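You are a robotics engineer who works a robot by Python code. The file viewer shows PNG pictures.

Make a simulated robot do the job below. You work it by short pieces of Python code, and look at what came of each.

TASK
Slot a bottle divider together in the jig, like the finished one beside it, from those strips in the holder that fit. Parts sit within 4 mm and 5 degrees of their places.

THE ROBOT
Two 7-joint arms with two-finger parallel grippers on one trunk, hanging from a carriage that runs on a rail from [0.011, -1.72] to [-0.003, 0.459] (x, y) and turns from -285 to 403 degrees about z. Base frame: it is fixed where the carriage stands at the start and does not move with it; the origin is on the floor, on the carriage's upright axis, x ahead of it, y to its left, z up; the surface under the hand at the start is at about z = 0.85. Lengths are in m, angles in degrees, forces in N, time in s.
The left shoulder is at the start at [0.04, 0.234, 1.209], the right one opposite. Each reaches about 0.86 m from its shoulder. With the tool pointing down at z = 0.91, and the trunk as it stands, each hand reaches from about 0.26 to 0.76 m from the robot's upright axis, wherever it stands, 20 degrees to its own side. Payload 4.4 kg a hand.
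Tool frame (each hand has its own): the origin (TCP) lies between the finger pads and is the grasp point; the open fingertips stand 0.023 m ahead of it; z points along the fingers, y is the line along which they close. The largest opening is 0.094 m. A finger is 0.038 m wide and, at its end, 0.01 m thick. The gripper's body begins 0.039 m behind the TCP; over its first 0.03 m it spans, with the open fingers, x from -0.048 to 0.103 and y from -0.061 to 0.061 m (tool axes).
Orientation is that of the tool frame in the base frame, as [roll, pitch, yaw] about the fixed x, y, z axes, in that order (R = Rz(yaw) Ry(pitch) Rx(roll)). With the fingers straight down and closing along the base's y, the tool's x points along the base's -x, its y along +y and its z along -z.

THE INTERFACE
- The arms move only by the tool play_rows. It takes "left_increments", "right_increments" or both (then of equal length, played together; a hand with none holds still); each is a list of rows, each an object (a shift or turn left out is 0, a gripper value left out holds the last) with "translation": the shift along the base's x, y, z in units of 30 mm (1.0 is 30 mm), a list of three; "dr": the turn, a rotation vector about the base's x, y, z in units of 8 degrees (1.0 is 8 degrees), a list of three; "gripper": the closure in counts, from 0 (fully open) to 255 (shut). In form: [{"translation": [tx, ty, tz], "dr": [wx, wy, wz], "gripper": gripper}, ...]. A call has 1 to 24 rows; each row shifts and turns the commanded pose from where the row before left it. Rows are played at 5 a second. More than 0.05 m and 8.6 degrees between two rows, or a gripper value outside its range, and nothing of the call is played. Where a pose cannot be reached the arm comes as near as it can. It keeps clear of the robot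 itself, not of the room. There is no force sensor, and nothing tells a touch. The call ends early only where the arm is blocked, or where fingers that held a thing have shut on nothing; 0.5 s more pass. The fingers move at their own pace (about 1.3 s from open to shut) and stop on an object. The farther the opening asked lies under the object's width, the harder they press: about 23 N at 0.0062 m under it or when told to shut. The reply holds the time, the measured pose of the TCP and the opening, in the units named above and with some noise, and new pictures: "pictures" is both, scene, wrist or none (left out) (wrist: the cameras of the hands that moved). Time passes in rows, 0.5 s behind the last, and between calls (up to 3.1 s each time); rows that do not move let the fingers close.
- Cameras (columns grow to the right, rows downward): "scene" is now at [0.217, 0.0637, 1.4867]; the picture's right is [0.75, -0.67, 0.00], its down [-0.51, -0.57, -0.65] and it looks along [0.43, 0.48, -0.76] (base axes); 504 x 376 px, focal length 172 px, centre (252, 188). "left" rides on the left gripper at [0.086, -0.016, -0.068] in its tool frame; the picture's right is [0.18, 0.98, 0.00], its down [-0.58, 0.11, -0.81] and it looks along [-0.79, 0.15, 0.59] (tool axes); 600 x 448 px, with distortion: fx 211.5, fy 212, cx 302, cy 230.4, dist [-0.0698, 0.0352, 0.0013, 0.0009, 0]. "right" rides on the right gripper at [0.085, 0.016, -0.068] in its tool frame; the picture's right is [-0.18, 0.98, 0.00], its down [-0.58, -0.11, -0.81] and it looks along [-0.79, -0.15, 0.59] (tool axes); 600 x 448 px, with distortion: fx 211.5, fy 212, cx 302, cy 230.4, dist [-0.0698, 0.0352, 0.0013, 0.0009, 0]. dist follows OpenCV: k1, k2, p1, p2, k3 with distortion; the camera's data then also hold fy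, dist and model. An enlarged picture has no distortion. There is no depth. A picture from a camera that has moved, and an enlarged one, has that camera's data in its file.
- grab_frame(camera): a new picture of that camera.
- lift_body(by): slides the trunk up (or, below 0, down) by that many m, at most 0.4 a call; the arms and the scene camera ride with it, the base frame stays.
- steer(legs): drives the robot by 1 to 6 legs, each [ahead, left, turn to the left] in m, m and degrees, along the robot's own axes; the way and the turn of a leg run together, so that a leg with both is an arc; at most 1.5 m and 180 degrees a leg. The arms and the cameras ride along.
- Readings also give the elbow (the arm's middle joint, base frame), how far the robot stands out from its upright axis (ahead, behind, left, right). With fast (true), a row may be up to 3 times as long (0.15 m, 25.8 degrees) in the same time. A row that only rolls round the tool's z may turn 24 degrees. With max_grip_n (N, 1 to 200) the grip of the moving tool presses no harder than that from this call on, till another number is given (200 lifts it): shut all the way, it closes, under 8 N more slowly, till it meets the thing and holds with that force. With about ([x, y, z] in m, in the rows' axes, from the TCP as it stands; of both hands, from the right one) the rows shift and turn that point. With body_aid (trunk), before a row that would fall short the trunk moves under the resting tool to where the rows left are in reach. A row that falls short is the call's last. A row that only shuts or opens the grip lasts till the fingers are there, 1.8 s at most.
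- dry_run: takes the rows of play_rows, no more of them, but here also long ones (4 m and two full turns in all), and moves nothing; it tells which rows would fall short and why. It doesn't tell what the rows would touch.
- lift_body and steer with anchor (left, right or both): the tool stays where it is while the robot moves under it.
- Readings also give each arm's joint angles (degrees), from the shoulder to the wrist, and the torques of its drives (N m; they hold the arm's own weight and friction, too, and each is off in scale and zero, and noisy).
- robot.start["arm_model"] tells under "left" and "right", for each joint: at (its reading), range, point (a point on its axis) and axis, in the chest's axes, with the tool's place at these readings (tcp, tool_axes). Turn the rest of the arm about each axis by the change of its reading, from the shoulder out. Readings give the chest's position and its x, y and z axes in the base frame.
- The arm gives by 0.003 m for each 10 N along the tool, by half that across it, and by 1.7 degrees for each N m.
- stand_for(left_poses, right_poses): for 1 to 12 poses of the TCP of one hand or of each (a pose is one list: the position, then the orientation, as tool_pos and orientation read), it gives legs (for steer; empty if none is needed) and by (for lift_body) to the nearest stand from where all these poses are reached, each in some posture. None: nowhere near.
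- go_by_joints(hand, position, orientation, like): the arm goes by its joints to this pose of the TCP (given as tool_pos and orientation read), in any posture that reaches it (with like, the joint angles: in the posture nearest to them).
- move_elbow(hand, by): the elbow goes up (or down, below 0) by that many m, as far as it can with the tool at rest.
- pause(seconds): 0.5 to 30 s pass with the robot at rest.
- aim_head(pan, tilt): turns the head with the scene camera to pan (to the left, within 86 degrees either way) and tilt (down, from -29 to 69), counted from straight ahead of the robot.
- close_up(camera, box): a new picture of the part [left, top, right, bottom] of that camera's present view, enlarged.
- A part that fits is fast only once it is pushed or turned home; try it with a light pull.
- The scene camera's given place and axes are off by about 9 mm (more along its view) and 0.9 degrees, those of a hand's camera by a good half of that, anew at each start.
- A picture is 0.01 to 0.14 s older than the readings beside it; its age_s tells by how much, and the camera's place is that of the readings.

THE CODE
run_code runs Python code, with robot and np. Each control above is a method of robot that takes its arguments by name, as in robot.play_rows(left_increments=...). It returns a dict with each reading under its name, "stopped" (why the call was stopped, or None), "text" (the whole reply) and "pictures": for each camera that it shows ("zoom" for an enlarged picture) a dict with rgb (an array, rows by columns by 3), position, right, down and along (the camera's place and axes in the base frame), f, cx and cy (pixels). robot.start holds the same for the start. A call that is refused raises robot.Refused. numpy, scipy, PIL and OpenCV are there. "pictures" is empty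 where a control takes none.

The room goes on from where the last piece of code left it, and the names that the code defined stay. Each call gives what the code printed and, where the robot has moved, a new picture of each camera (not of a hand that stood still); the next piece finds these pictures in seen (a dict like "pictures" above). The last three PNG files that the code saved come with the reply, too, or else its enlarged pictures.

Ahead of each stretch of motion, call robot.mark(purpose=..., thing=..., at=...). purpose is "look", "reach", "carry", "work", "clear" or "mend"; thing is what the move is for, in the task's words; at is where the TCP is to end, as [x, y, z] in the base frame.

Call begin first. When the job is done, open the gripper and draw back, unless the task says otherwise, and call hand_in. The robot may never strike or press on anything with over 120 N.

Request:
begin()

```text
The code runs in /workdir/runs/start0.
clock: 0.0
left_tool_pos: [0.3061, 0.3897, 1.1881]
left_orientation: [180.0, 0.0, -179.9]
left_gripper_width: 0.0941
left_joint angles: [12.0, 109.7, 5.1, 133.3, 115.9, -89.0, 42.0]
left_joint torques: [4.4, 16.03, 9.71, -4.64, -0.07, -0.06, -0.01]
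left_elbow: [0.0427, 0.5862, 1.3428]
right_tool_pos: [0.5693, 0.09, 1.1464]
right_orientation: [-180.0, -0.1, 180.0]
right_gripper_width: 0.0938
right_joint angles: [104.1, -2.0, -96.2, 63.2, -74.4, 90.5, -115.5]
right_joint torques: [27.03, 2.31, 8.75, -2.85, 0.11, -0.02, 0.1]
right_elbow: [0.403, -0.1918, 1.296]
trunk travel left (down, up): [-0.346, 0.424]
robot x, y, heading: [-0.0019, -0.0032, -0.1]
stands out: [0.621, 0.094, 0.668, 0.294]
chest position: [-0.0006, -0.0003, 1.209]
chest axes: [[1.0, 0.0, 0.0], [0.0, 1.0, 0.0], [0.0, 0.0, 1.0]]
head pan, tilt: [48.2, 49.8]
at 0 s; pictures: scene, right, left
```

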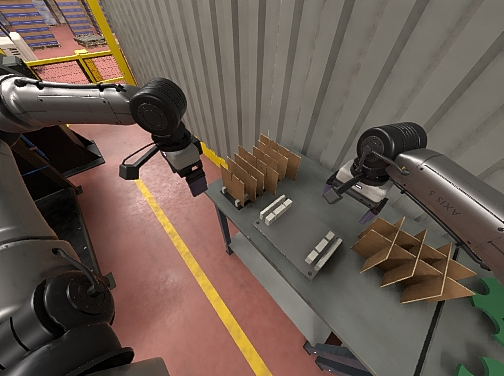

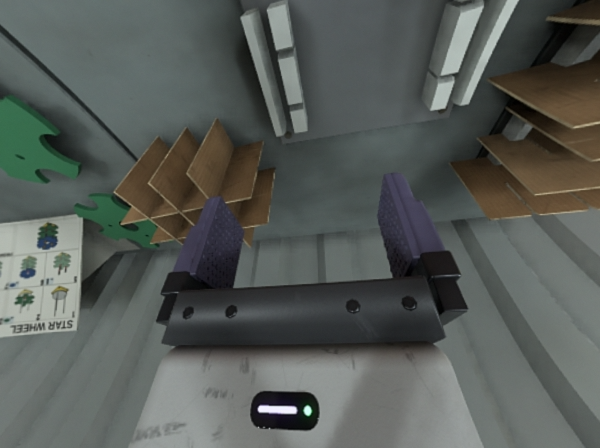

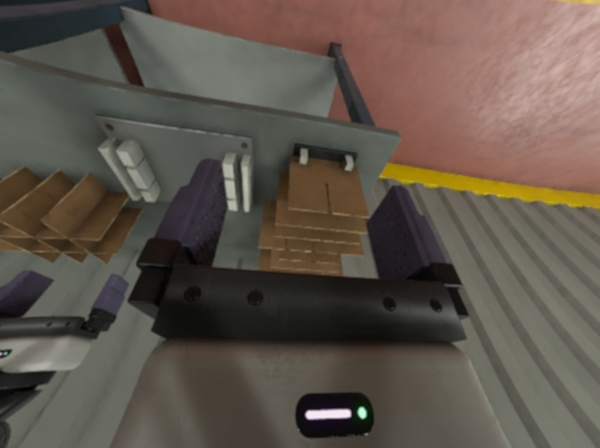

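```python
import PIL.Image as I, json
print(robot.start.keys())
print(robot.start['text'])
for k,v in robot.start['pictures'].items():
    print(k,{a:b for a,b in v.items() if a!='rgb'})
print(robot.start['arm_model'])
def zoom(cam,box,name=None):
    r=robot.close_up(camera=cam,box=box)
    p=r['pictures']['zoom']
    if name: I.fromarray(p['rgb']).save(name)
    return p
zh=zoom('scene',[205,125,315,215],'zh.png')
zj=zoom('scene',[245,185,355,285],'zj.png')
zf=zoom('scene',[345,205,485,315],'zf.png')
print({a:b for a,b in zh.items() if a!='rgb'}, zh['rgb'].shape)
```

```text
dict_keys(['stopped', 'text', 'clock', 'left_tool_pos', 'left_orientation', 'left_gripper_width', 'left_joint angles', 'left_joint torques', 'left_elbow', 'right_tool_pos', 'right_orientation', 'right_gripper_width', 'right_joint angles', 'right_joint torques', 'right_elbow', 'trunk travel left (down, up)', 'robot x, y, heading', 'stands out', 'chest position', 'chest axes', 'head pan, tilt', 'pictures', 'arm_model'])
clock: 0.0
left_tool_pos: [0.3061, 0.3897, 1.1881]
left_orientation: [180.0, 0.0, -179.9]
left_gripper_width: 0.0941
left_joint angles: [12.0, 109.7, 5.1, 133.3, 115.9, -89.0, 42.0]
left_joint torques: [4.4, 16.03, 9.71, -4.64, -0.07, -0.06, -0.01]
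left_elbow: [0.0427, 0.5862, 1.3428]
right_tool_pos: [0.5693, 0.09, 1.1464]
right_orientation: [-180.0, -0.1, 180.0]
right_gripper_width: 0.0938
right_joint angles: [104.1, -2.0, -96.2, 63.2, -74.4, 90.5, -115.5]
right_joint torques: [27.03, 2.31, 8.75, -2.85, 0.11, -0.02, 0.1]
right_elbow: [0.403, -0.1918, 1.296]
trunk travel left (down, up): [-0.346, 0.424]
robot x, y, heading: [-0.0019, -0.0032, -0.1]
stands out: [0.621, 0.094, 0.668, 0.294]
chest position: [-0.0006, -0.0003, 1.209]
chest axes: [[1.0, 0.0, 0.0], [0.0, 1.0, 0.0], [0.0, 0.0, 1.0]]
head pan, tilt: [48.2, 49.8]
scene {'position': array([0.217 , 0.0637, 1.4867]), 'right': array([ 0.7458, -0.6662,  0.    ]), 'down': array([-0.509 , -0.5698, -0.6452]), 'along': array([ 0.4298,  0.4812, -0.764 ]), 'f': 171.6, 'cx': 252.0, 'cy': 188.0, 'age_s': 0.049}
right {'position': array([0.4844, 0.1061, 1.2151]), 'right': array([ 0.1852,  0.9827, -0.0014]), 'down': array([ 0.583 , -0.1087,  0.8052]), 'along': array([ 0.7911, -0.1498, -0.5931]), 'f': 211.5, 'cx': 302.0, 'cy': 230.4, 'fy': 212.0, 'dist': array([-0.0698,  0.0352,  0.0013,  0.0009,  0.    ]), 'model': 'radial', 'age_s': 0.019}
left {'position': array([0.2198, 0.3736, 1.2565]), 'right': array([-0.1865,  0.9824, -0.0014]), 'down': array([0.5798, 0.1112, 0.8071]), 'along': array([ 0.7931,  0.1498, -0.5904]), 'f': 211.5, 'cx': 302.0, 'cy': 230.4, 'fy': 212.0, 'dist': array([-0.0698,  0.0352,  0.0013,  0.0009,  0.    ]), 'model': 'radial', 'age_s': 0.047}
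{'left': {'at': [11.95, 109.69, 5.05, 133.34, 115.9, -88.99, 41.97], 'range': [[-66.0, 170.0], [-23.0, 147.0], [-147.0, 147.0], [2.0, 144.0], [-164.0, 164.0], [-115.0, 115.0], [-172.0, 172.0]], 'point': [[0.04, 0.1614, 0.0], [0.04, 0.2344, 0.0], [0.0322, 0.3401, 0.0371], [0.0438, 0.586, 0.1325], [0.1403, 0.5372, 0.1443], [0.305, 0.3894, 0.1405], [0.305, 0.3894, 0.0855]], 'axis': [[0.0, -1.0, 0.0], [0.9783, 0.0, 0.2071], [0.0698, -0.9415, -0.3296], [0.2804, 0.3356, -0.8993], [-0.7441, 0.6678, 0.0172], [-0.6679, -0.7442, -0.0002], [-0.0005, 0.0002, 1.0]], 'slides': [False, False, False, False, False, False, False], 'tcp': [0.3051, 0.3894, -0.0215], 'tool_axes': [[-1.0, -0.0012, -0.0005], [-0.0012, 1.0, -0.0002], [0.0005, -0.0002, -1.0]]}, 'right': {'at': [104.14, -2.01, -96.19, 63.18, -74.4, 90.53, -115.5], 'range': [[-66.0, 170.0], [-23.0, 147.0], [-147.0, 147.0], [2.0, 144.0], [-164.0, 164.0], [-115.0, 115.0], [-172.0, 172.0]], 'point': [[0.04, -0.1614, 0.0], [0.04, -0.2343, 0.0], [0.1489, -0.2304, 0.0274], [0.4027, -0.1902, 0.0879], [0.4747, -0.1092, 0.0973], [0.57, 0.0906, 0.0993], [0.57, 0.0906, 0.0443]], 'axis': [[0.0, -1.0, 0.0], [0.2442, 0.0, -0.9697], [0.9691, 0.0351, 0.2441], [-0.2464, 0.1077, 0.9632], [0.4306, 0.9025, 0.0093], [-0.9025, 0.4307, 0.0001], [0.0, 0.0001, -1.0]], 'slides': [False, False, False, False, False, False, False], 'tcp': [0.57, 0.0906, -0.0627], 'tool_axes': [[-1.0, 0.0002, 0.0], [0.0002, 1.0, 0.0001], [0.0, 0.0001, -1.0]]}}
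{'position': array([0.217 , 0.0637, 1.4867]), 'right': array([ 0.7458, -0.6662,  0.    ]), 'down': array([-0.509 , -0.5698, -0.6452]), 'along': array([ 0.4298,  0.4812, -0.764 ]), 'f': 717.0, 'cx': 218.6, 'cy': 263.2, 'age_s': 0.049} (376, 504, 3)
at 0 s; pictures: zh.png, zj.png, zf.png
```

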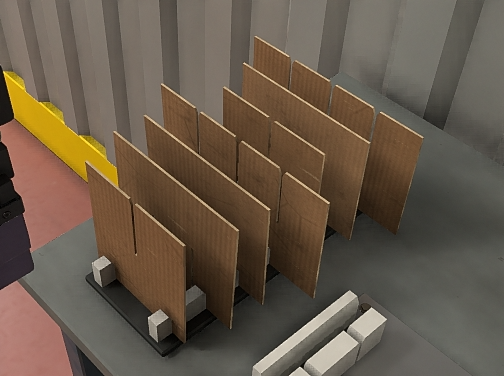

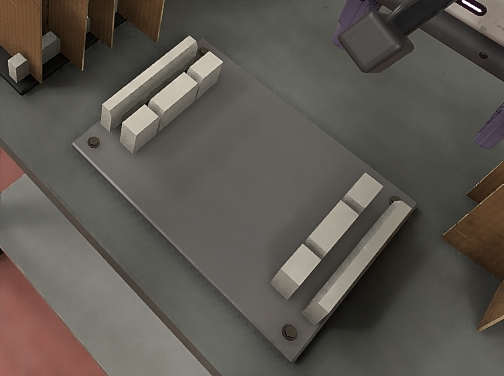

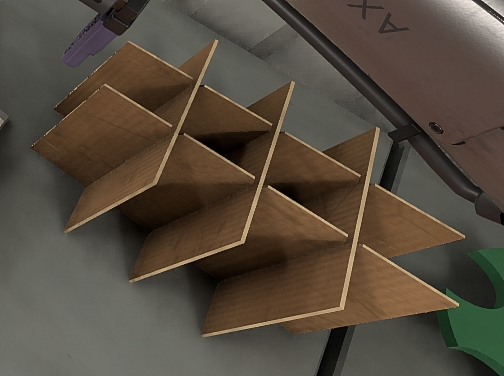

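```python
def big(p,name,s=2):
    im=I.fromarray(p['rgb']); im=im.resize((im.width*s,im.height*s),I.LANCZOS); im.save(name)
z1=zoom('scene',[212,150,282,212]); big(z1,'a.png')
z2=zoom('scene',[240,128,310,185]); big(z2,'b.png')
z3=zoom('left',[245,135,395,285]); big(z3,'c.png')
for z in (z1,z2,z3): print({a:b for a,b in z.items() if a!='rgb'})
```

```text
{'position': array([0.217 , 0.0637, 1.4867]), 'right': array([ 0.7458, -0.6662,  0.    ]), 'down': array([-0.509 , -0.5698, -0.6452]), 'along': array([ 0.4298,  0.4812, -0.764 ]), 'f': 1040.9, 'cx': 282.3, 'cy': 230.5, 'age_s': 0.049}
{'position': array([0.217 , 0.0637, 1.4867]), 'right': array([ 0.7458, -0.6662,  0.    ]), 'down': array([-0.509 , -0.5698, -0.6452]), 'along': array([ 0.4298,  0.4812, -0.764 ]), 'f': 1132.2, 'cx': 100.3, 'cy': 395.8, 'age_s': 0.049}
{'position': array([0.2198, 0.3736, 1.2565]), 'right': array([-0.1865,  0.9824, -0.0014]), 'down': array([0.5798, 0.1112, 0.8071]), 'along': array([ 0.7931,  0.1498, -0.5904]), 'f': 618.8, 'cx': 245.9, 'cy': 285.1, 'age_s': 0.047}
at 0 s; pictures: a.png, b.png, c.png
```

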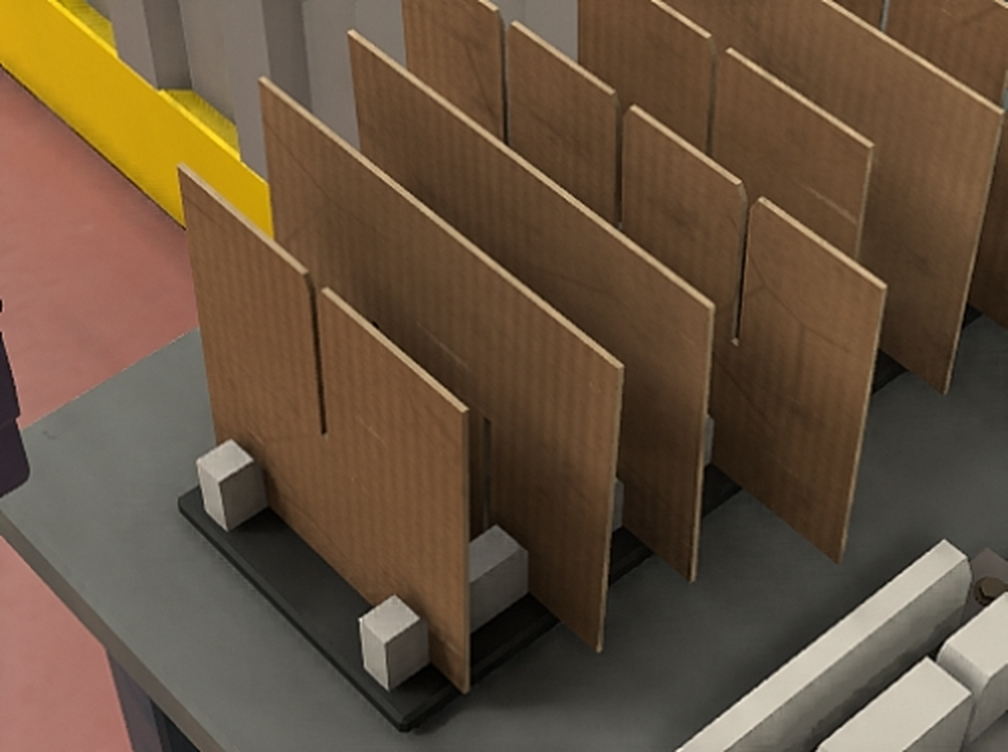

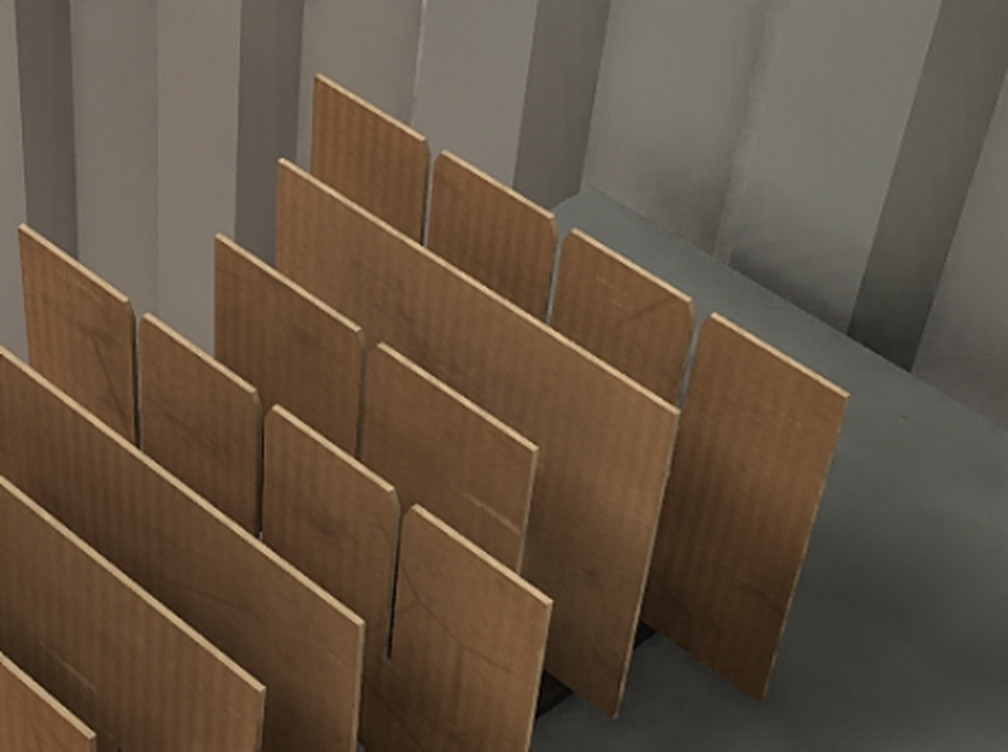

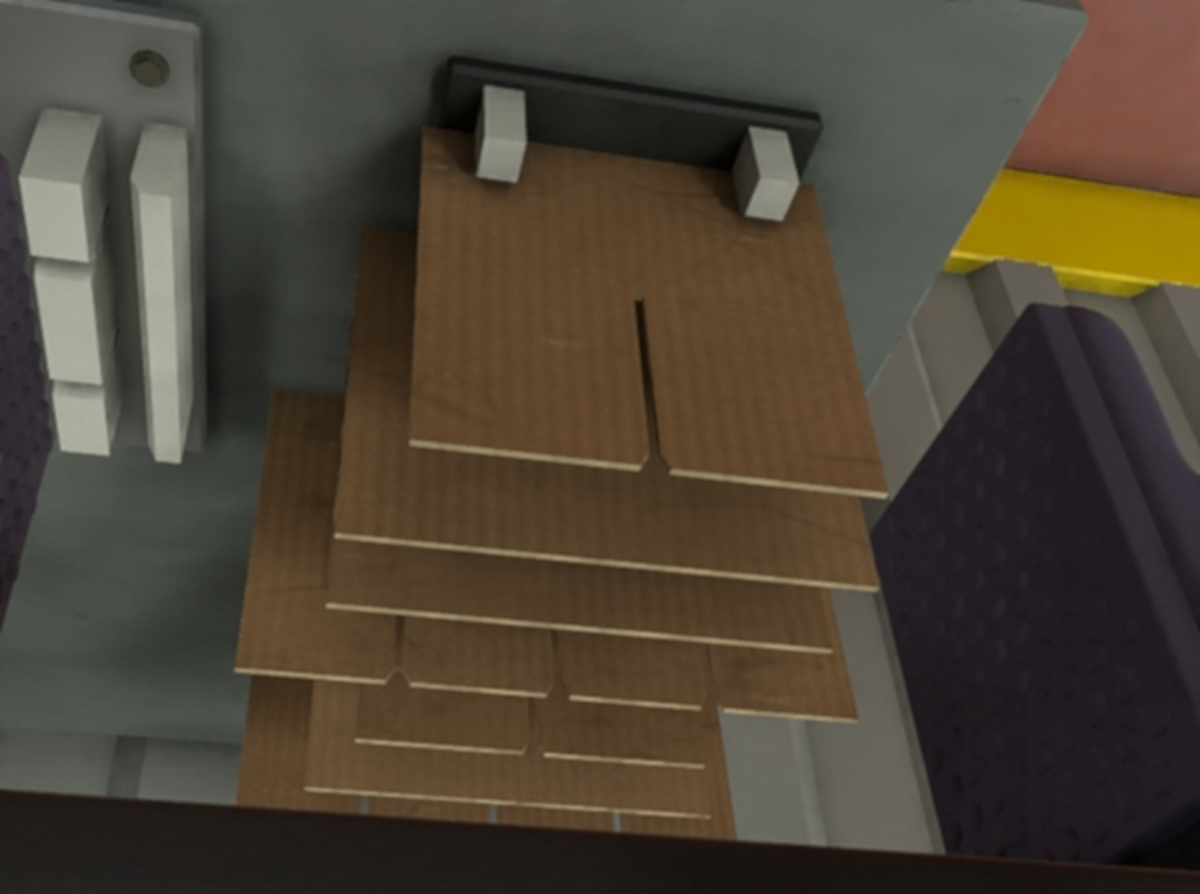

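```python
import cv2
from scipy.spatial.transform import Rotation as Rot
np.set_printoptions(precision=4,suppress=True,linewidth=160)
def ray(p,u,v):
    if 'dist' in p and p.get('dist') is not None:
        K=np.array([[p['f'],0,p['cx']],[0,p.get('fy',p['f']),p['cy']],[0,0,1]])
        x,y=cv2.undistortPointsIter(np.array([[[u,v]]],float),K,np.array(p['dist']),None,None,(3,50,1e-9))[0,0]
    else:
        x=(u-p['cx'])/p['f']; y=(v-p['cy'])/p.get('fy',p['f'])
    d=x*np.array(p['right'])+y*np.array(p['down'])+np.array(p['along'])
    return np.array(p['position']),d/np.linalg.norm(d)
def onz(p,u,v,z):
    o,d=ray(p,u,v); return o+d*(z-o[2])/d[2]
def tri(*rs):
    A=np.zeros((3,3));b=np.zeros(3)
    for o,d in rs:
        M=np.eye(3)-np.outer(d,d);A+=M;b+=M@o
    X=np.linalg.solve(A,b)
    return X,[float(np.linalg.norm(np.cross(X-o,d))) for o,d in rs]
def proj(p,X):
    X=np.atleast_2d(np.array(X,float))-p['position']
    c=np.stack([X@p['right'],X@p['down'],X@p['along']],1)
    x=c[:,0]/c[:,2];y=c[:,1]/c[:,2]
    if p.get('dist') is not None:
        k1,k2,p1,p2,k3=p['dist'];r2=x*x+y*y;k=1+k1*r2+k2*r2*r2+k3*r2**3
        x,y=x*k+2*p1*x*y+p2*(r2+2*x*x),y*k+p1*(r2+2*y*y)+2*p2*x*y
    return np.stack([p['cx']+p['f']*x,p['cy']+p.get('fy',p['f'])*y],1)
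pts={'1R':((z1,467,409),(411,442)),'1L':((z1,181,166),(887,495)),'2R':((z1,622,366),(335,536)),'2L':((z1,262,78),(877,588)),
'3R':((z1,712,305),(327,606)),'3L':((z1,351,31),(832,651)),'4R':((z1,885,287),(236,670)),'4L':((z2,22,227),(856,718)),
'5R':((z2,537,448),(356,741)),'5L':((z2,218,235),(704,767)),'6R':((z2,678,411),(305,789)),'6L':((z2,281,159),(710,816)),
'1Rb':((z1,467,692),(423,127)),'2Rb':((z1,601,652),(362,228)),'4Rb':((z1,841,562),(272,392)),'1slot':((z1,324,434),(640,299))}
for k,((z,u,v),(a,b)) in pts.items():
    X,e=tri(ray(z,u/2,v/2),ray(z3,a/2,b/2)); print(k,X,np.round(e,4))
z4=zoom('right',[225,0,335,150]); big(z4,'a.png')
z5=zoom('right',[405,0,535,130]); big(z5,'b.png')
z6=zoom('left',[85,100,265,225]); big(z6,'c.png')
```

```text
1R [0.4755 0.3969 1.0199] [0.0046 0.0046]
1L [0.468  0.5351 1.0267] [0.0023 0.0023]
2R [0.5229 0.3795 1.0194] [0.0049 0.0049]
2L [0.5152 0.5546 1.0249] [0.0015 0.0015]
3R [0.5619 0.3801 1.0192] [0.0049 0.0049]
3L [0.5552 0.5565 1.0233] [0.0018 0.0018]
4R [0.6106 0.3507 1.0176] [0.0055 0.0055]
4L [0.6023 0.5872 1.0212] [0.0012 0.0012]
5R [0.6571 0.399  1.0177] [0.0048 0.0048]
5L [0.6513 0.5421 1.0203] [0.0027 0.0027]
6R [0.7044 0.3818 1.0172] [0.0051 0.0051]
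6L [0.6987 0.5611 1.019 ] [0.0023 0.0023]
1Rb [0.4688 0.3946 0.8792] [0.0061 0.0061]
2Rb [0.5171 0.378  0.8763] [0.0066 0.0066]
4Rb [0.61   0.3487 0.8774] [0.0067 0.0067]
1slot [0.4671 0.4657 0.9556] [0.0045 0.0045]
at 0 s; pictures: a.png, b.png, c.png
```

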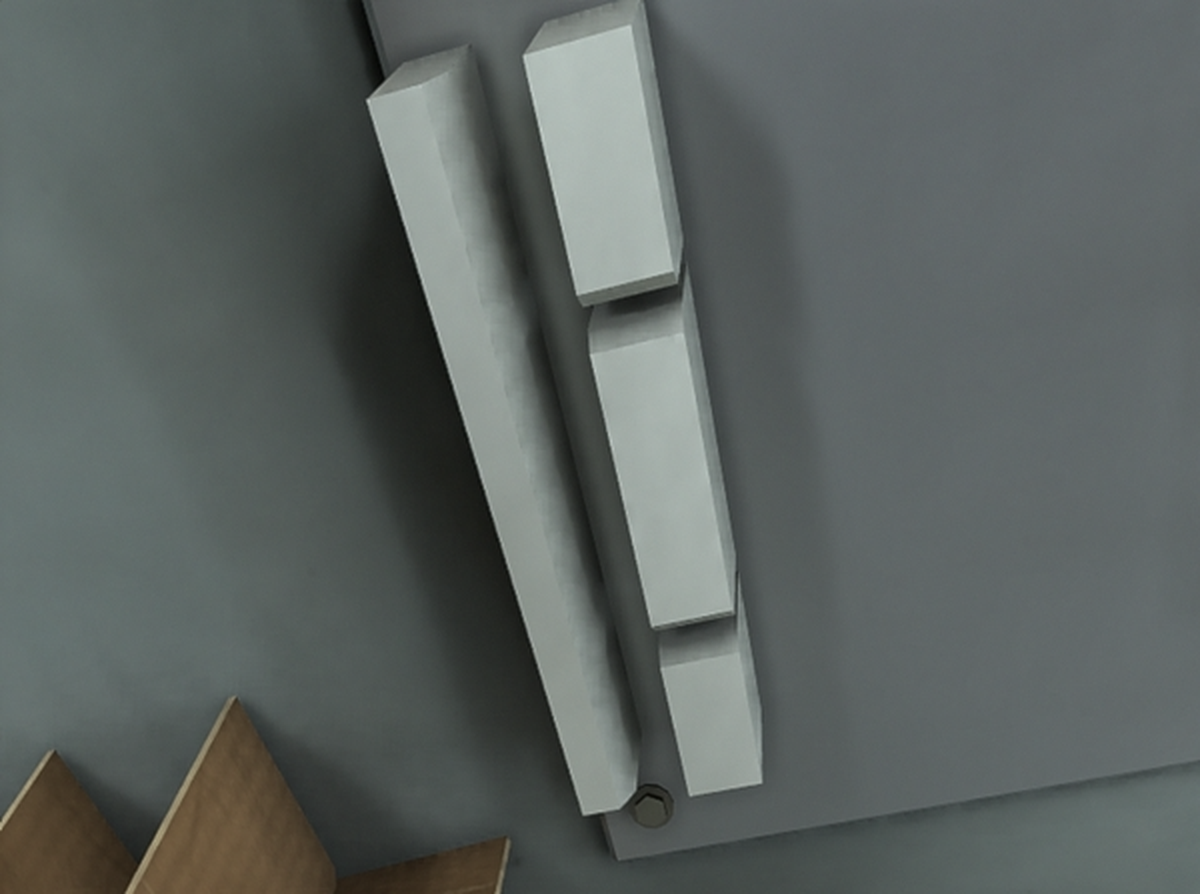

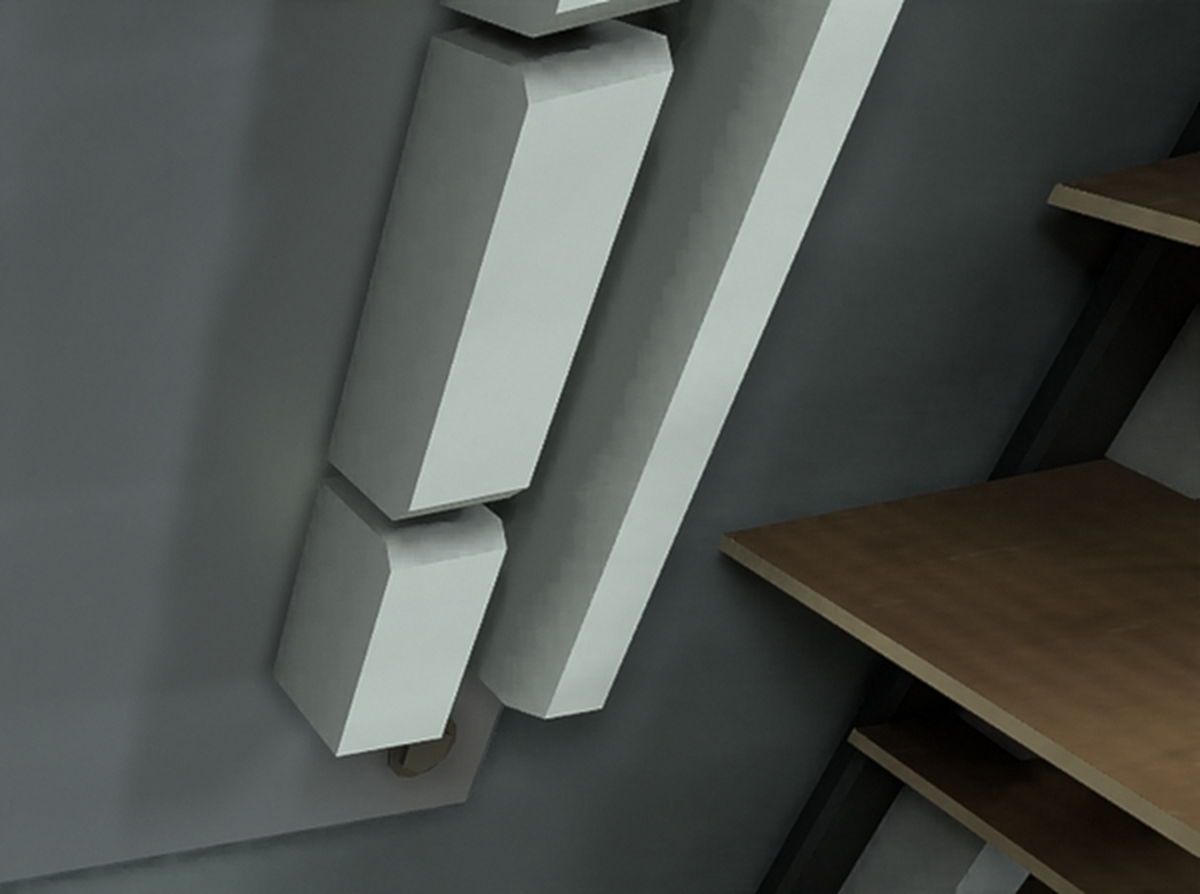

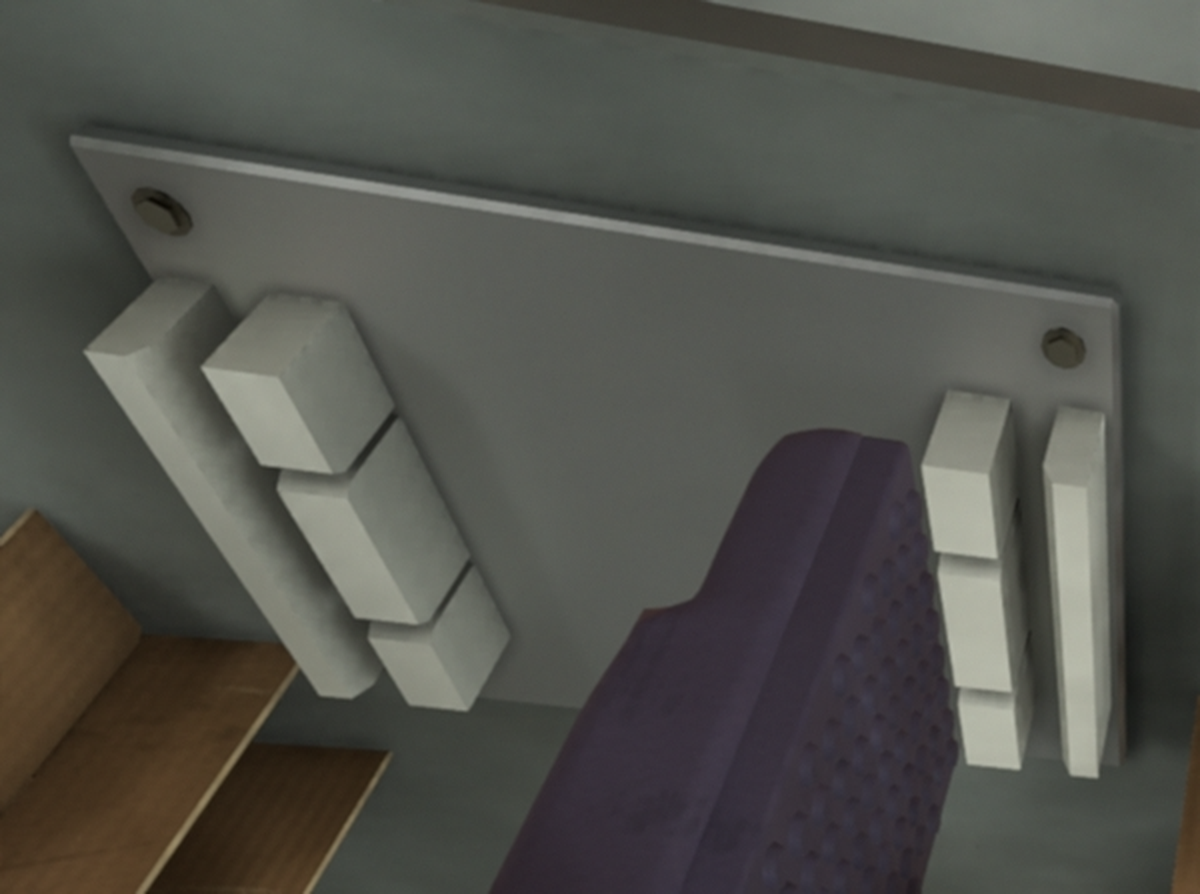

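```python
z7=zoom('scene',[245,183,305,235]); big(z7,'a.png')
z8=zoom('scene',[292,225,352,283]); big(z8,'b.png')
z9=zoom('right',[440,0,600,230]); big(z9,'c.png')
for i in range(3):
    r=robot.grab_frame(camera='left'); print(r['text'], r['pictures']['left']['position'])
```

```text
taken [0.2198 0.3736 1.2565]
taken [0.2198 0.3736 1.2565]
taken [0.2198 0.3736 1.2565]
at 0 s; pictures: a.png, b.png, c.png
```

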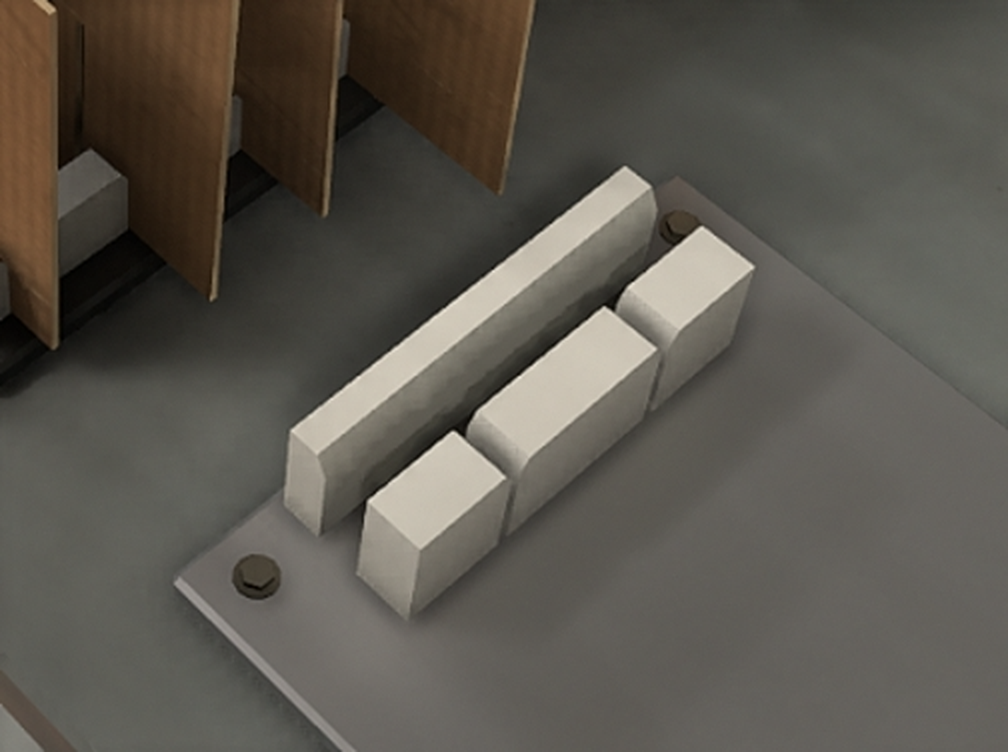

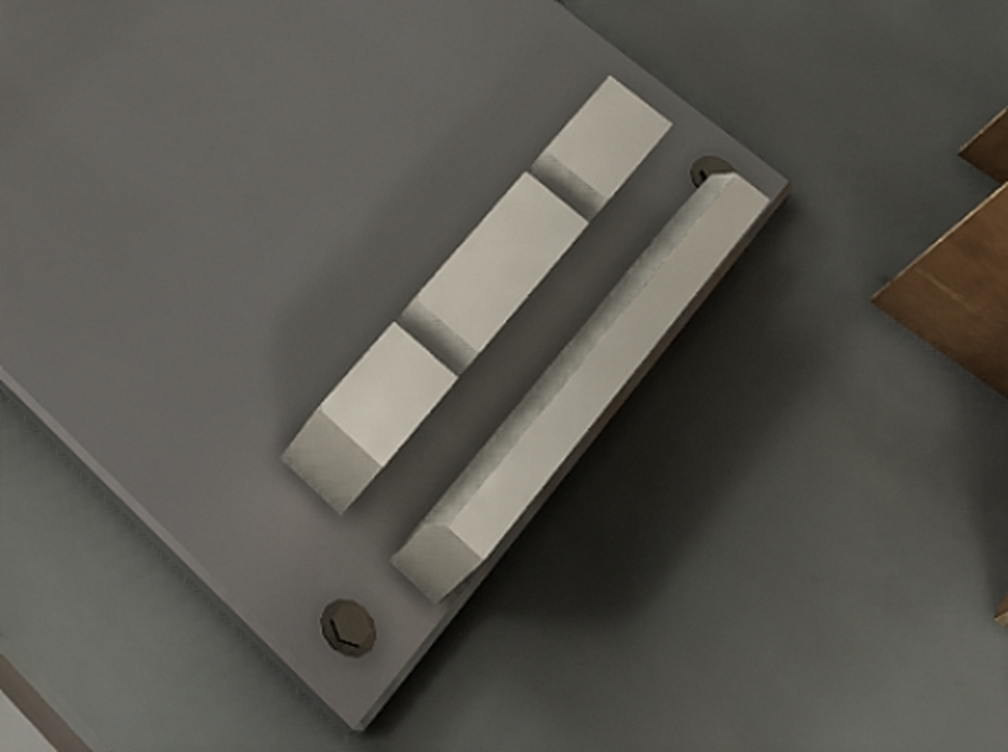

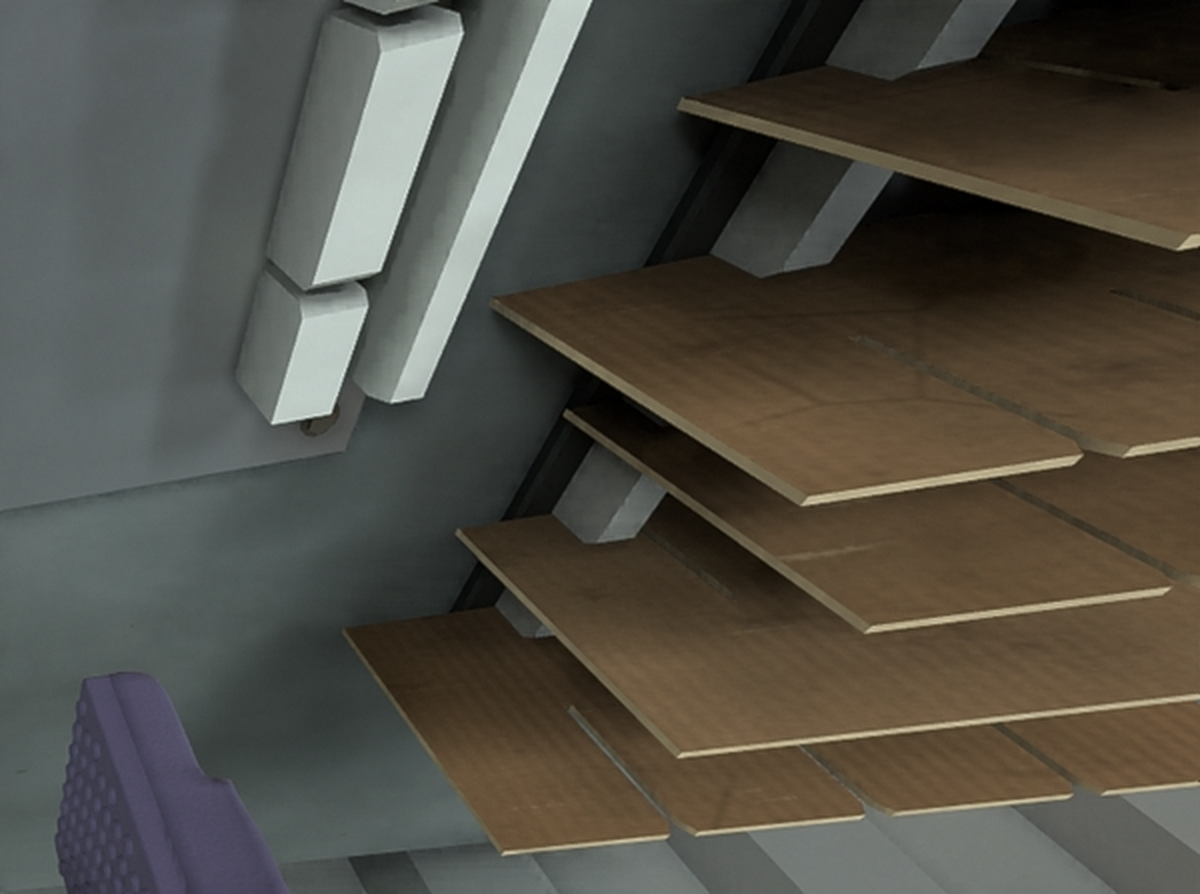

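```python
from scipy.optimize import least_squares
OBS=[]
def add(p,cam,shot,d,s=2):
    for k,(u,v) in d.items(): OBS.append((p,cam,shot,k,u/s,v/s))
add(z4,'right',0,{'J:R:s:n:o':(367,99),'J:R:s:n:i':(421,85),'J:R:s:f:o':(583,815),'J:R:s:f:i':(620,809),
 'J:R:0:n:o':(524,55),'J:R:0:n:i':(631,25),'J:R:0:f:o':(577,295),'J:R:0:f:i':(675,271),
 'J:R:1:n:o':(590,354),'J:R:1:n:i':(684,332),'J:R:1:f:o':(652,627),'J:R:1:f:i':(734,610),
 'J:R:2:n:o':(661,667),'J:R:2:n:i':(741,652),'J:R:2:f:o':(690,796),'J:R:2:f:i':(762,783)})
add(z5,'right',0,{'J:L:0:f:i':(557,13),'J:L:1:n:i':(528,104),'J:L:1:n:o':(673,70),'J:L:1:f:i':(410,511),'J:L:1:f:o':(529,487),
 'J:L:2:n:i':(391,572),'J:L:2:n:o':(507,548),'J:L:2:f:i':(337,756),'J:L:2:f:o':(442,737),'J:L:s:f:i':(547,718),'J:L:s:f:o':(604,708),'JB:L:2:f:i':(275,676)})
add(z6,'left',0,{'J:R:s:n:o':(85,351),'J:R:s:f:o':(319,695),'J:R:s:f:i':(352,698),
 'J:R:0:n:o':(203,367),'J:R:0:n:i':(280,378),'J:R:0:f:o':(261,464),'J:R:0:f:i':(332,472),
 'J:R:1:f:o':(355,617),'J:R:1:f:i':(418,623),'J:R:2:f:o':(409,706),'J:R:2:f:i':(468,710),
 'J:L:0:n:i':(923,465),'J:L:0:n:o':(990,474),'J:L:0:f:i':(935,551),'J:L:0:f:o':(997,557),
 'J:L:1:f:i':(955,686),'J:L:1:f:o':(1012,690),'J:L:2:f:i':(967,765),'J:L:2:f:o':(1020,769),
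 'J:L:s:n:i':(1053,483),'J:L:s:n:o':(1088,487),'J:L:s:f:i':(1070,775),'J:L:s:f:o':(1098,777),'JB:L:0:n:i':(948,391),'JB:L:0:n:o':(1010,399)})
add(z7,'scene',0,{'J:L:s:n:o':(290,430),'J:L:s:n:i':(317,454),'J:L:s:f:o':(626,166),'J:L:s:f:i':(652,187),
 'J:L:0:n:o':(368,501),'J:L:0:n:i':(420,548),'J:L:0:f:o':(454,431),'J:L:0:f:i':(506,478),
 'J:L:1:f:o':(605,306),'J:L:1:f:i':(656,349),'J:L:2:f:o':(703,226),'J:L:2:f:i':(755,266),'JB:L:0:n:i':(409,620),'JB:L:0:n:o':(358,573)})
add(z8,'scene',0,{'J:R:0:n:i':(320,408),'J:R:0:n:o':(382,466),'J:R:0:f:i':(395,322),'J:R:0:f:o':(457,377),
 'J:R:1:f:i':(526,172),'J:R:1:f:o':(588,222),'J:R:2:f:i':(610,76),'J:R:2:f:o':(672,124),
 'J:R:s:n:i':(449,528),'J:R:s:n:o':(483,559),'J:R:s:f:i':(735,172),'J:R:s:f:o':(769,198)})
for k,((z,u,v),(a,b)) in pts.items():
    if k=='1slot': continue
    n='S:%s:%s:%s'%(k[0],k[1],'b' if k.endswith('b') else 't')
    add(z,'scene',0,{n:(u,v)}); add(z3,'left',0,{n:(a,b)})
add(z2,'scene',0,{'S:7:R:t':(848,395),'S:7:L:t':(317,75),'S:7:R:b':(763,700),'S:6:R:b':(616,717)})
add(z1,'scene',0,{'S:3:R:b':(694,581)})
add(z9,'right',0,{'S:3:R:b':(681,104),'S:3:R:t':(1184,243),'S:4:R:b':(494,303),'S:4:R:t':(806,501),'S:5:R:b':(566,413),'S:5:R:t':(868,629),
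 'S:6:R:b':(458,532),'S:6:R:t':(680,754),'S:7:R:b':(344,631),'S:7:R:t':(503,852)})

P0=dict(jx=.55,jy=.18,ja=0.,jz=.885,sz=.89,pz=.856,p=.06,m=.005,hl=.062,hs=.062,yi=.09,yo=.108,si=.125,so=.135,zt=1.0,zb=.858)
for i in range(1,8):
    P0.update({f'x{i}':.425+.046*i,f'y{i}':.47,f'a{i}':0.,f'lean{i}':0.})
P0.update(Ld=.14,Lc=.178,Ll=.238)
PRI={f'lean{i}':(0,.01) for i in range(1,8)}
for c,(st,sr) in dict(scene=(.007,.012),left=(.003,.006),right=(.003,.006)).items():
    for j in range(3):
        P0[f'{c}t{j}']=0;P0[f'{c}r{j}']=0;PRI[f'{c}t{j}']=(0,st*(1.5 if j==2 else 1));PRI[f'{c}r{j}']=(0,sr)
LEN={1:'Ld',5:'Ld',2:'Lc',3:'Lc',6:'Lc',4:'Ll',7:'Ll'}
def jig(P,a,b,z):
    c,s=np.cos(P['ja']),np.sin(P['ja']); return np.array([P['jx']+c*a-s*b,P['jy']+s*a+c*b,z])
def point(P,n):
    t=n.split(':')
    if t[0] in('J','JB'):
        sg=1 if t[1]=='L' else -1; h=P['p']/2;m=P['m']
        if t[2]=='s':
            return jig(P,P['hs']*(1 if t[3]=='f' else -1),sg*P['s'+t[4]],P['sz'] if t[0]=='J' else P['pz'])
        a={'0n':-P['hl'],'0f':-h-m,'1n':-h+m,'1f':h-m,'2n':h+m,'2f':P['hl']}[t[2]+t[3]]
        return jig(P,a,sg*P['y'+t[4]],P['jz'] if t[0]=='J' else P['pz'])
    if t[0]=='S':
        i=int(t[1]);b=P[LEN[i]]/2*(1 if t[2]=='L' else -1);a=P[f'a{i}']
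        X=np.array([P[f'x{i}']-np.sin(a)*b,P[f'y{i}']+np.cos(a)*b,P['z'+t[3]]])
        if t[3]=='b': X[0]-=P[f'lean{i}']*.14
        return X
    if t[0]=='F': return np.array([P[n+'x'],P[n+'y'],P[n+'z']])
def corr(P,p,cam,shot=None):
    R=np.stack([p['right'],p['down'],p['along']],1)
    t=np.array([P[f'{cam}t{j}'] for j in range(3)]);r=np.array([P[f'{cam}r{j}'] for j in range(3)])
    pos=p['position']+R@t; R2=R@Rot.from_rotvec(r).as_matrix()
    k=f'n{cam}{shot}'
    if k+'t0' in P:
        pos=pos+np.array([P[f'{k}t{j}'] for j in range(3)]); R2=Rot.from_rotvec([P[f'{k}r{j}'] for j in range(3)]).as_matrix()@R2
    q=dict(p);q.update(position=pos,right=R2[:,0],down=R2[:,1],along=R2[:,2]);return q
def solve(P0,show=True):
    P0=dict(P0)
    for p,cam,shot,k,u,v in OBS:
        kk=f'n{cam}{shot}'
        for j in range(3):
            P0.setdefault(f'{kk}t{j}',0);P0.setdefault(f'{kk}r{j}',0);PRI.setdefault(f'{kk}t{j}',(0,.0005));PRI.setdefault(f'{kk}r{j}',(0,.0012))
    keys=list(P0)
    def res(x):
        P=dict(zip(keys,x));out=[];C={}
        for p,cam,shot,k,u,v in OBS:
            if id(p) not in C: C[id(p)]=corr(P,p,cam,shot)
            out+=list((proj(C[id(p)],point(P,k))[0]-[u,v])/.7)
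        out+=[(P[k]-m)/s for k,(m,s) in PRI.items() if k in P]
        return np.array(out)
    r=least_squares(res,[P0[k] for k in keys],x_scale=.001,loss='soft_l1',f_scale=2)
    P=dict(zip(keys,r.x)); sd=dict(zip(keys,np.sqrt(np.diag(np.linalg.pinv(r.jac.T@r.jac)))))
    e=r.fun[:2*len(OBS)].reshape(-1,2)*.7
    print('rms px',np.sqrt((e**2).mean()))
    for o,ee in zip(OBS,e):
        if np.linalg.norm(ee)>1.8: print('  big',o[1:4],ee)
    if show: print('; '.join(f'{k}={P[k]:.4f}({sd[k]*1000:.1f})' for k in keys))
    return P
P=solve(P0)
```

```text
rms px 0.36384333764658267
jx=0.5793(4.4); jy=0.1732(2.5); ja=0.0057(4.3); jz=0.8921(5.3); sz=0.8922(5.3); pz=0.8519(5.8); p=0.0642(0.8); m=0.0050(0.1); hl=0.0713(0.9); hs=0.0713(0.9); yi=0.0918(1.1); yo=0.1121(1.4); si=0.1322(1.7); so=0.1428(1.8); zt=1.0042(4.1); zb=0.8522(5.8); x1=0.4962(3.8); y1=0.4786(3.7); a1=0.0077(5.8); lean1=0.0361(4.9); x2=0.5453(4.2); y2=0.4788(3.8); a2=0.0070(5.5); lean2=0.0344(5.3); x3=0.5864(4.5); y3=0.4793(3.8); a3=0.0059(5.3); lean3=-0.0228(3.1); x4=0.6351(5.0); y4=0.4791(3.9); a4=0.0091(5.1); lean4=-0.0213(4.0); x5=0.6845(5.5); y5=0.4797(4.0); a5=0.0077(6.3); lean5=-0.0182(4.6); x6=0.7331(6.0); y6=0.4800(4.1); a6=0.0069(5.9); lean6=-0.0203(4.9); x7=0.7819(6.6); y7=0.4796(4.2); a7=0.0093(5.8); lean7=-0.0187(5.6); Ld=0.1529(2.0); Lc=0.1906(2.4); Ll=0.2530(3.2); scenet0=0.0091(3.0); scener0=0.0016(2.0); scenet1=-0.0071(2.4); scener1=0.0074(3.4); scenet2=-0.0000(4.7); scener2=-0.0060(3.6); leftt0=0.0000(2.8); leftr0=0.0041(2.0); leftt1=0.0006(2.3); leftr1=0.0018(3.6); leftt2=-0.0000(3.2); leftr2=0.0131(2.9); rightt0=-0.0002(2.5); rightr0=0.0030(2.3); rightt1=-0.0024(2.4); rightr1=-0.0000(3.7); rightt2=-0.0020(3.8); rightr2=-0.0071(3.0); nright0t0=-0.0001(0.5); nright0r0=-0.0002(1.2); nright0t1=0.0000(0.5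); nright0r1=0.0001(1.2); nright0t2=-0.0000(0.5); nright0r2=0.0001(1.2); nleft0t0=0.0000(0.5); nleft0r0=0.0003(1.2); nleft0t1=0.0000(0.5); nleft0r1=0.0002(1.2); nleft0t2=0.0000(0.5); nleft0r2=-0.0002(1.2); nscene0t0=0.0000(0.5); nscene0r0=-0.0000(1.2); nscene0t1=-0.0000(0.5); nscene0r1=-0.0001(1.2); nscene0t2=0.0000(0.5); nscene0r2=-0.0000(1.2)
at 0 s; pictures: none, as the robot has not moved
```

```python
print('table corner',onz(corr(P,z2,'scene',0),590/2,187/2,.847), onz(corr(P,z2,'scene',0),900/2,365/2,.847))
poses=[[.78,.48,.98,180,0,90],[.78,.48,1.17,180,0,90],[.545,.48,.98,180,0,90],[.61,.175,.98,180,0,90],[.55,.175,.98,180,0,90],[.58,.11,.98,180,0,180],[.58,.24,1.17,180,0,180]]
r=robot.stand_for(left_poses=poses); print(r['text'])
zL=zoom('left',[130,140,290,290]); big(zL,'a.png')
zR=zoom('left',[340,165,490,305]); big(zR,'b.png')
zm=zoom('right',[105,105,290,255]); big(zm,'c.png')
```

```text
table corner [0.9926 0.6261 0.847 ] [0.9963 0.4447 0.847 ]
legs: [[-0.002, 0.3064, 0.0], [0.0, 0.0, -60.0]]
by: 0.0
at 0 s; pictures: scene, a.png, b.png, c.png
```

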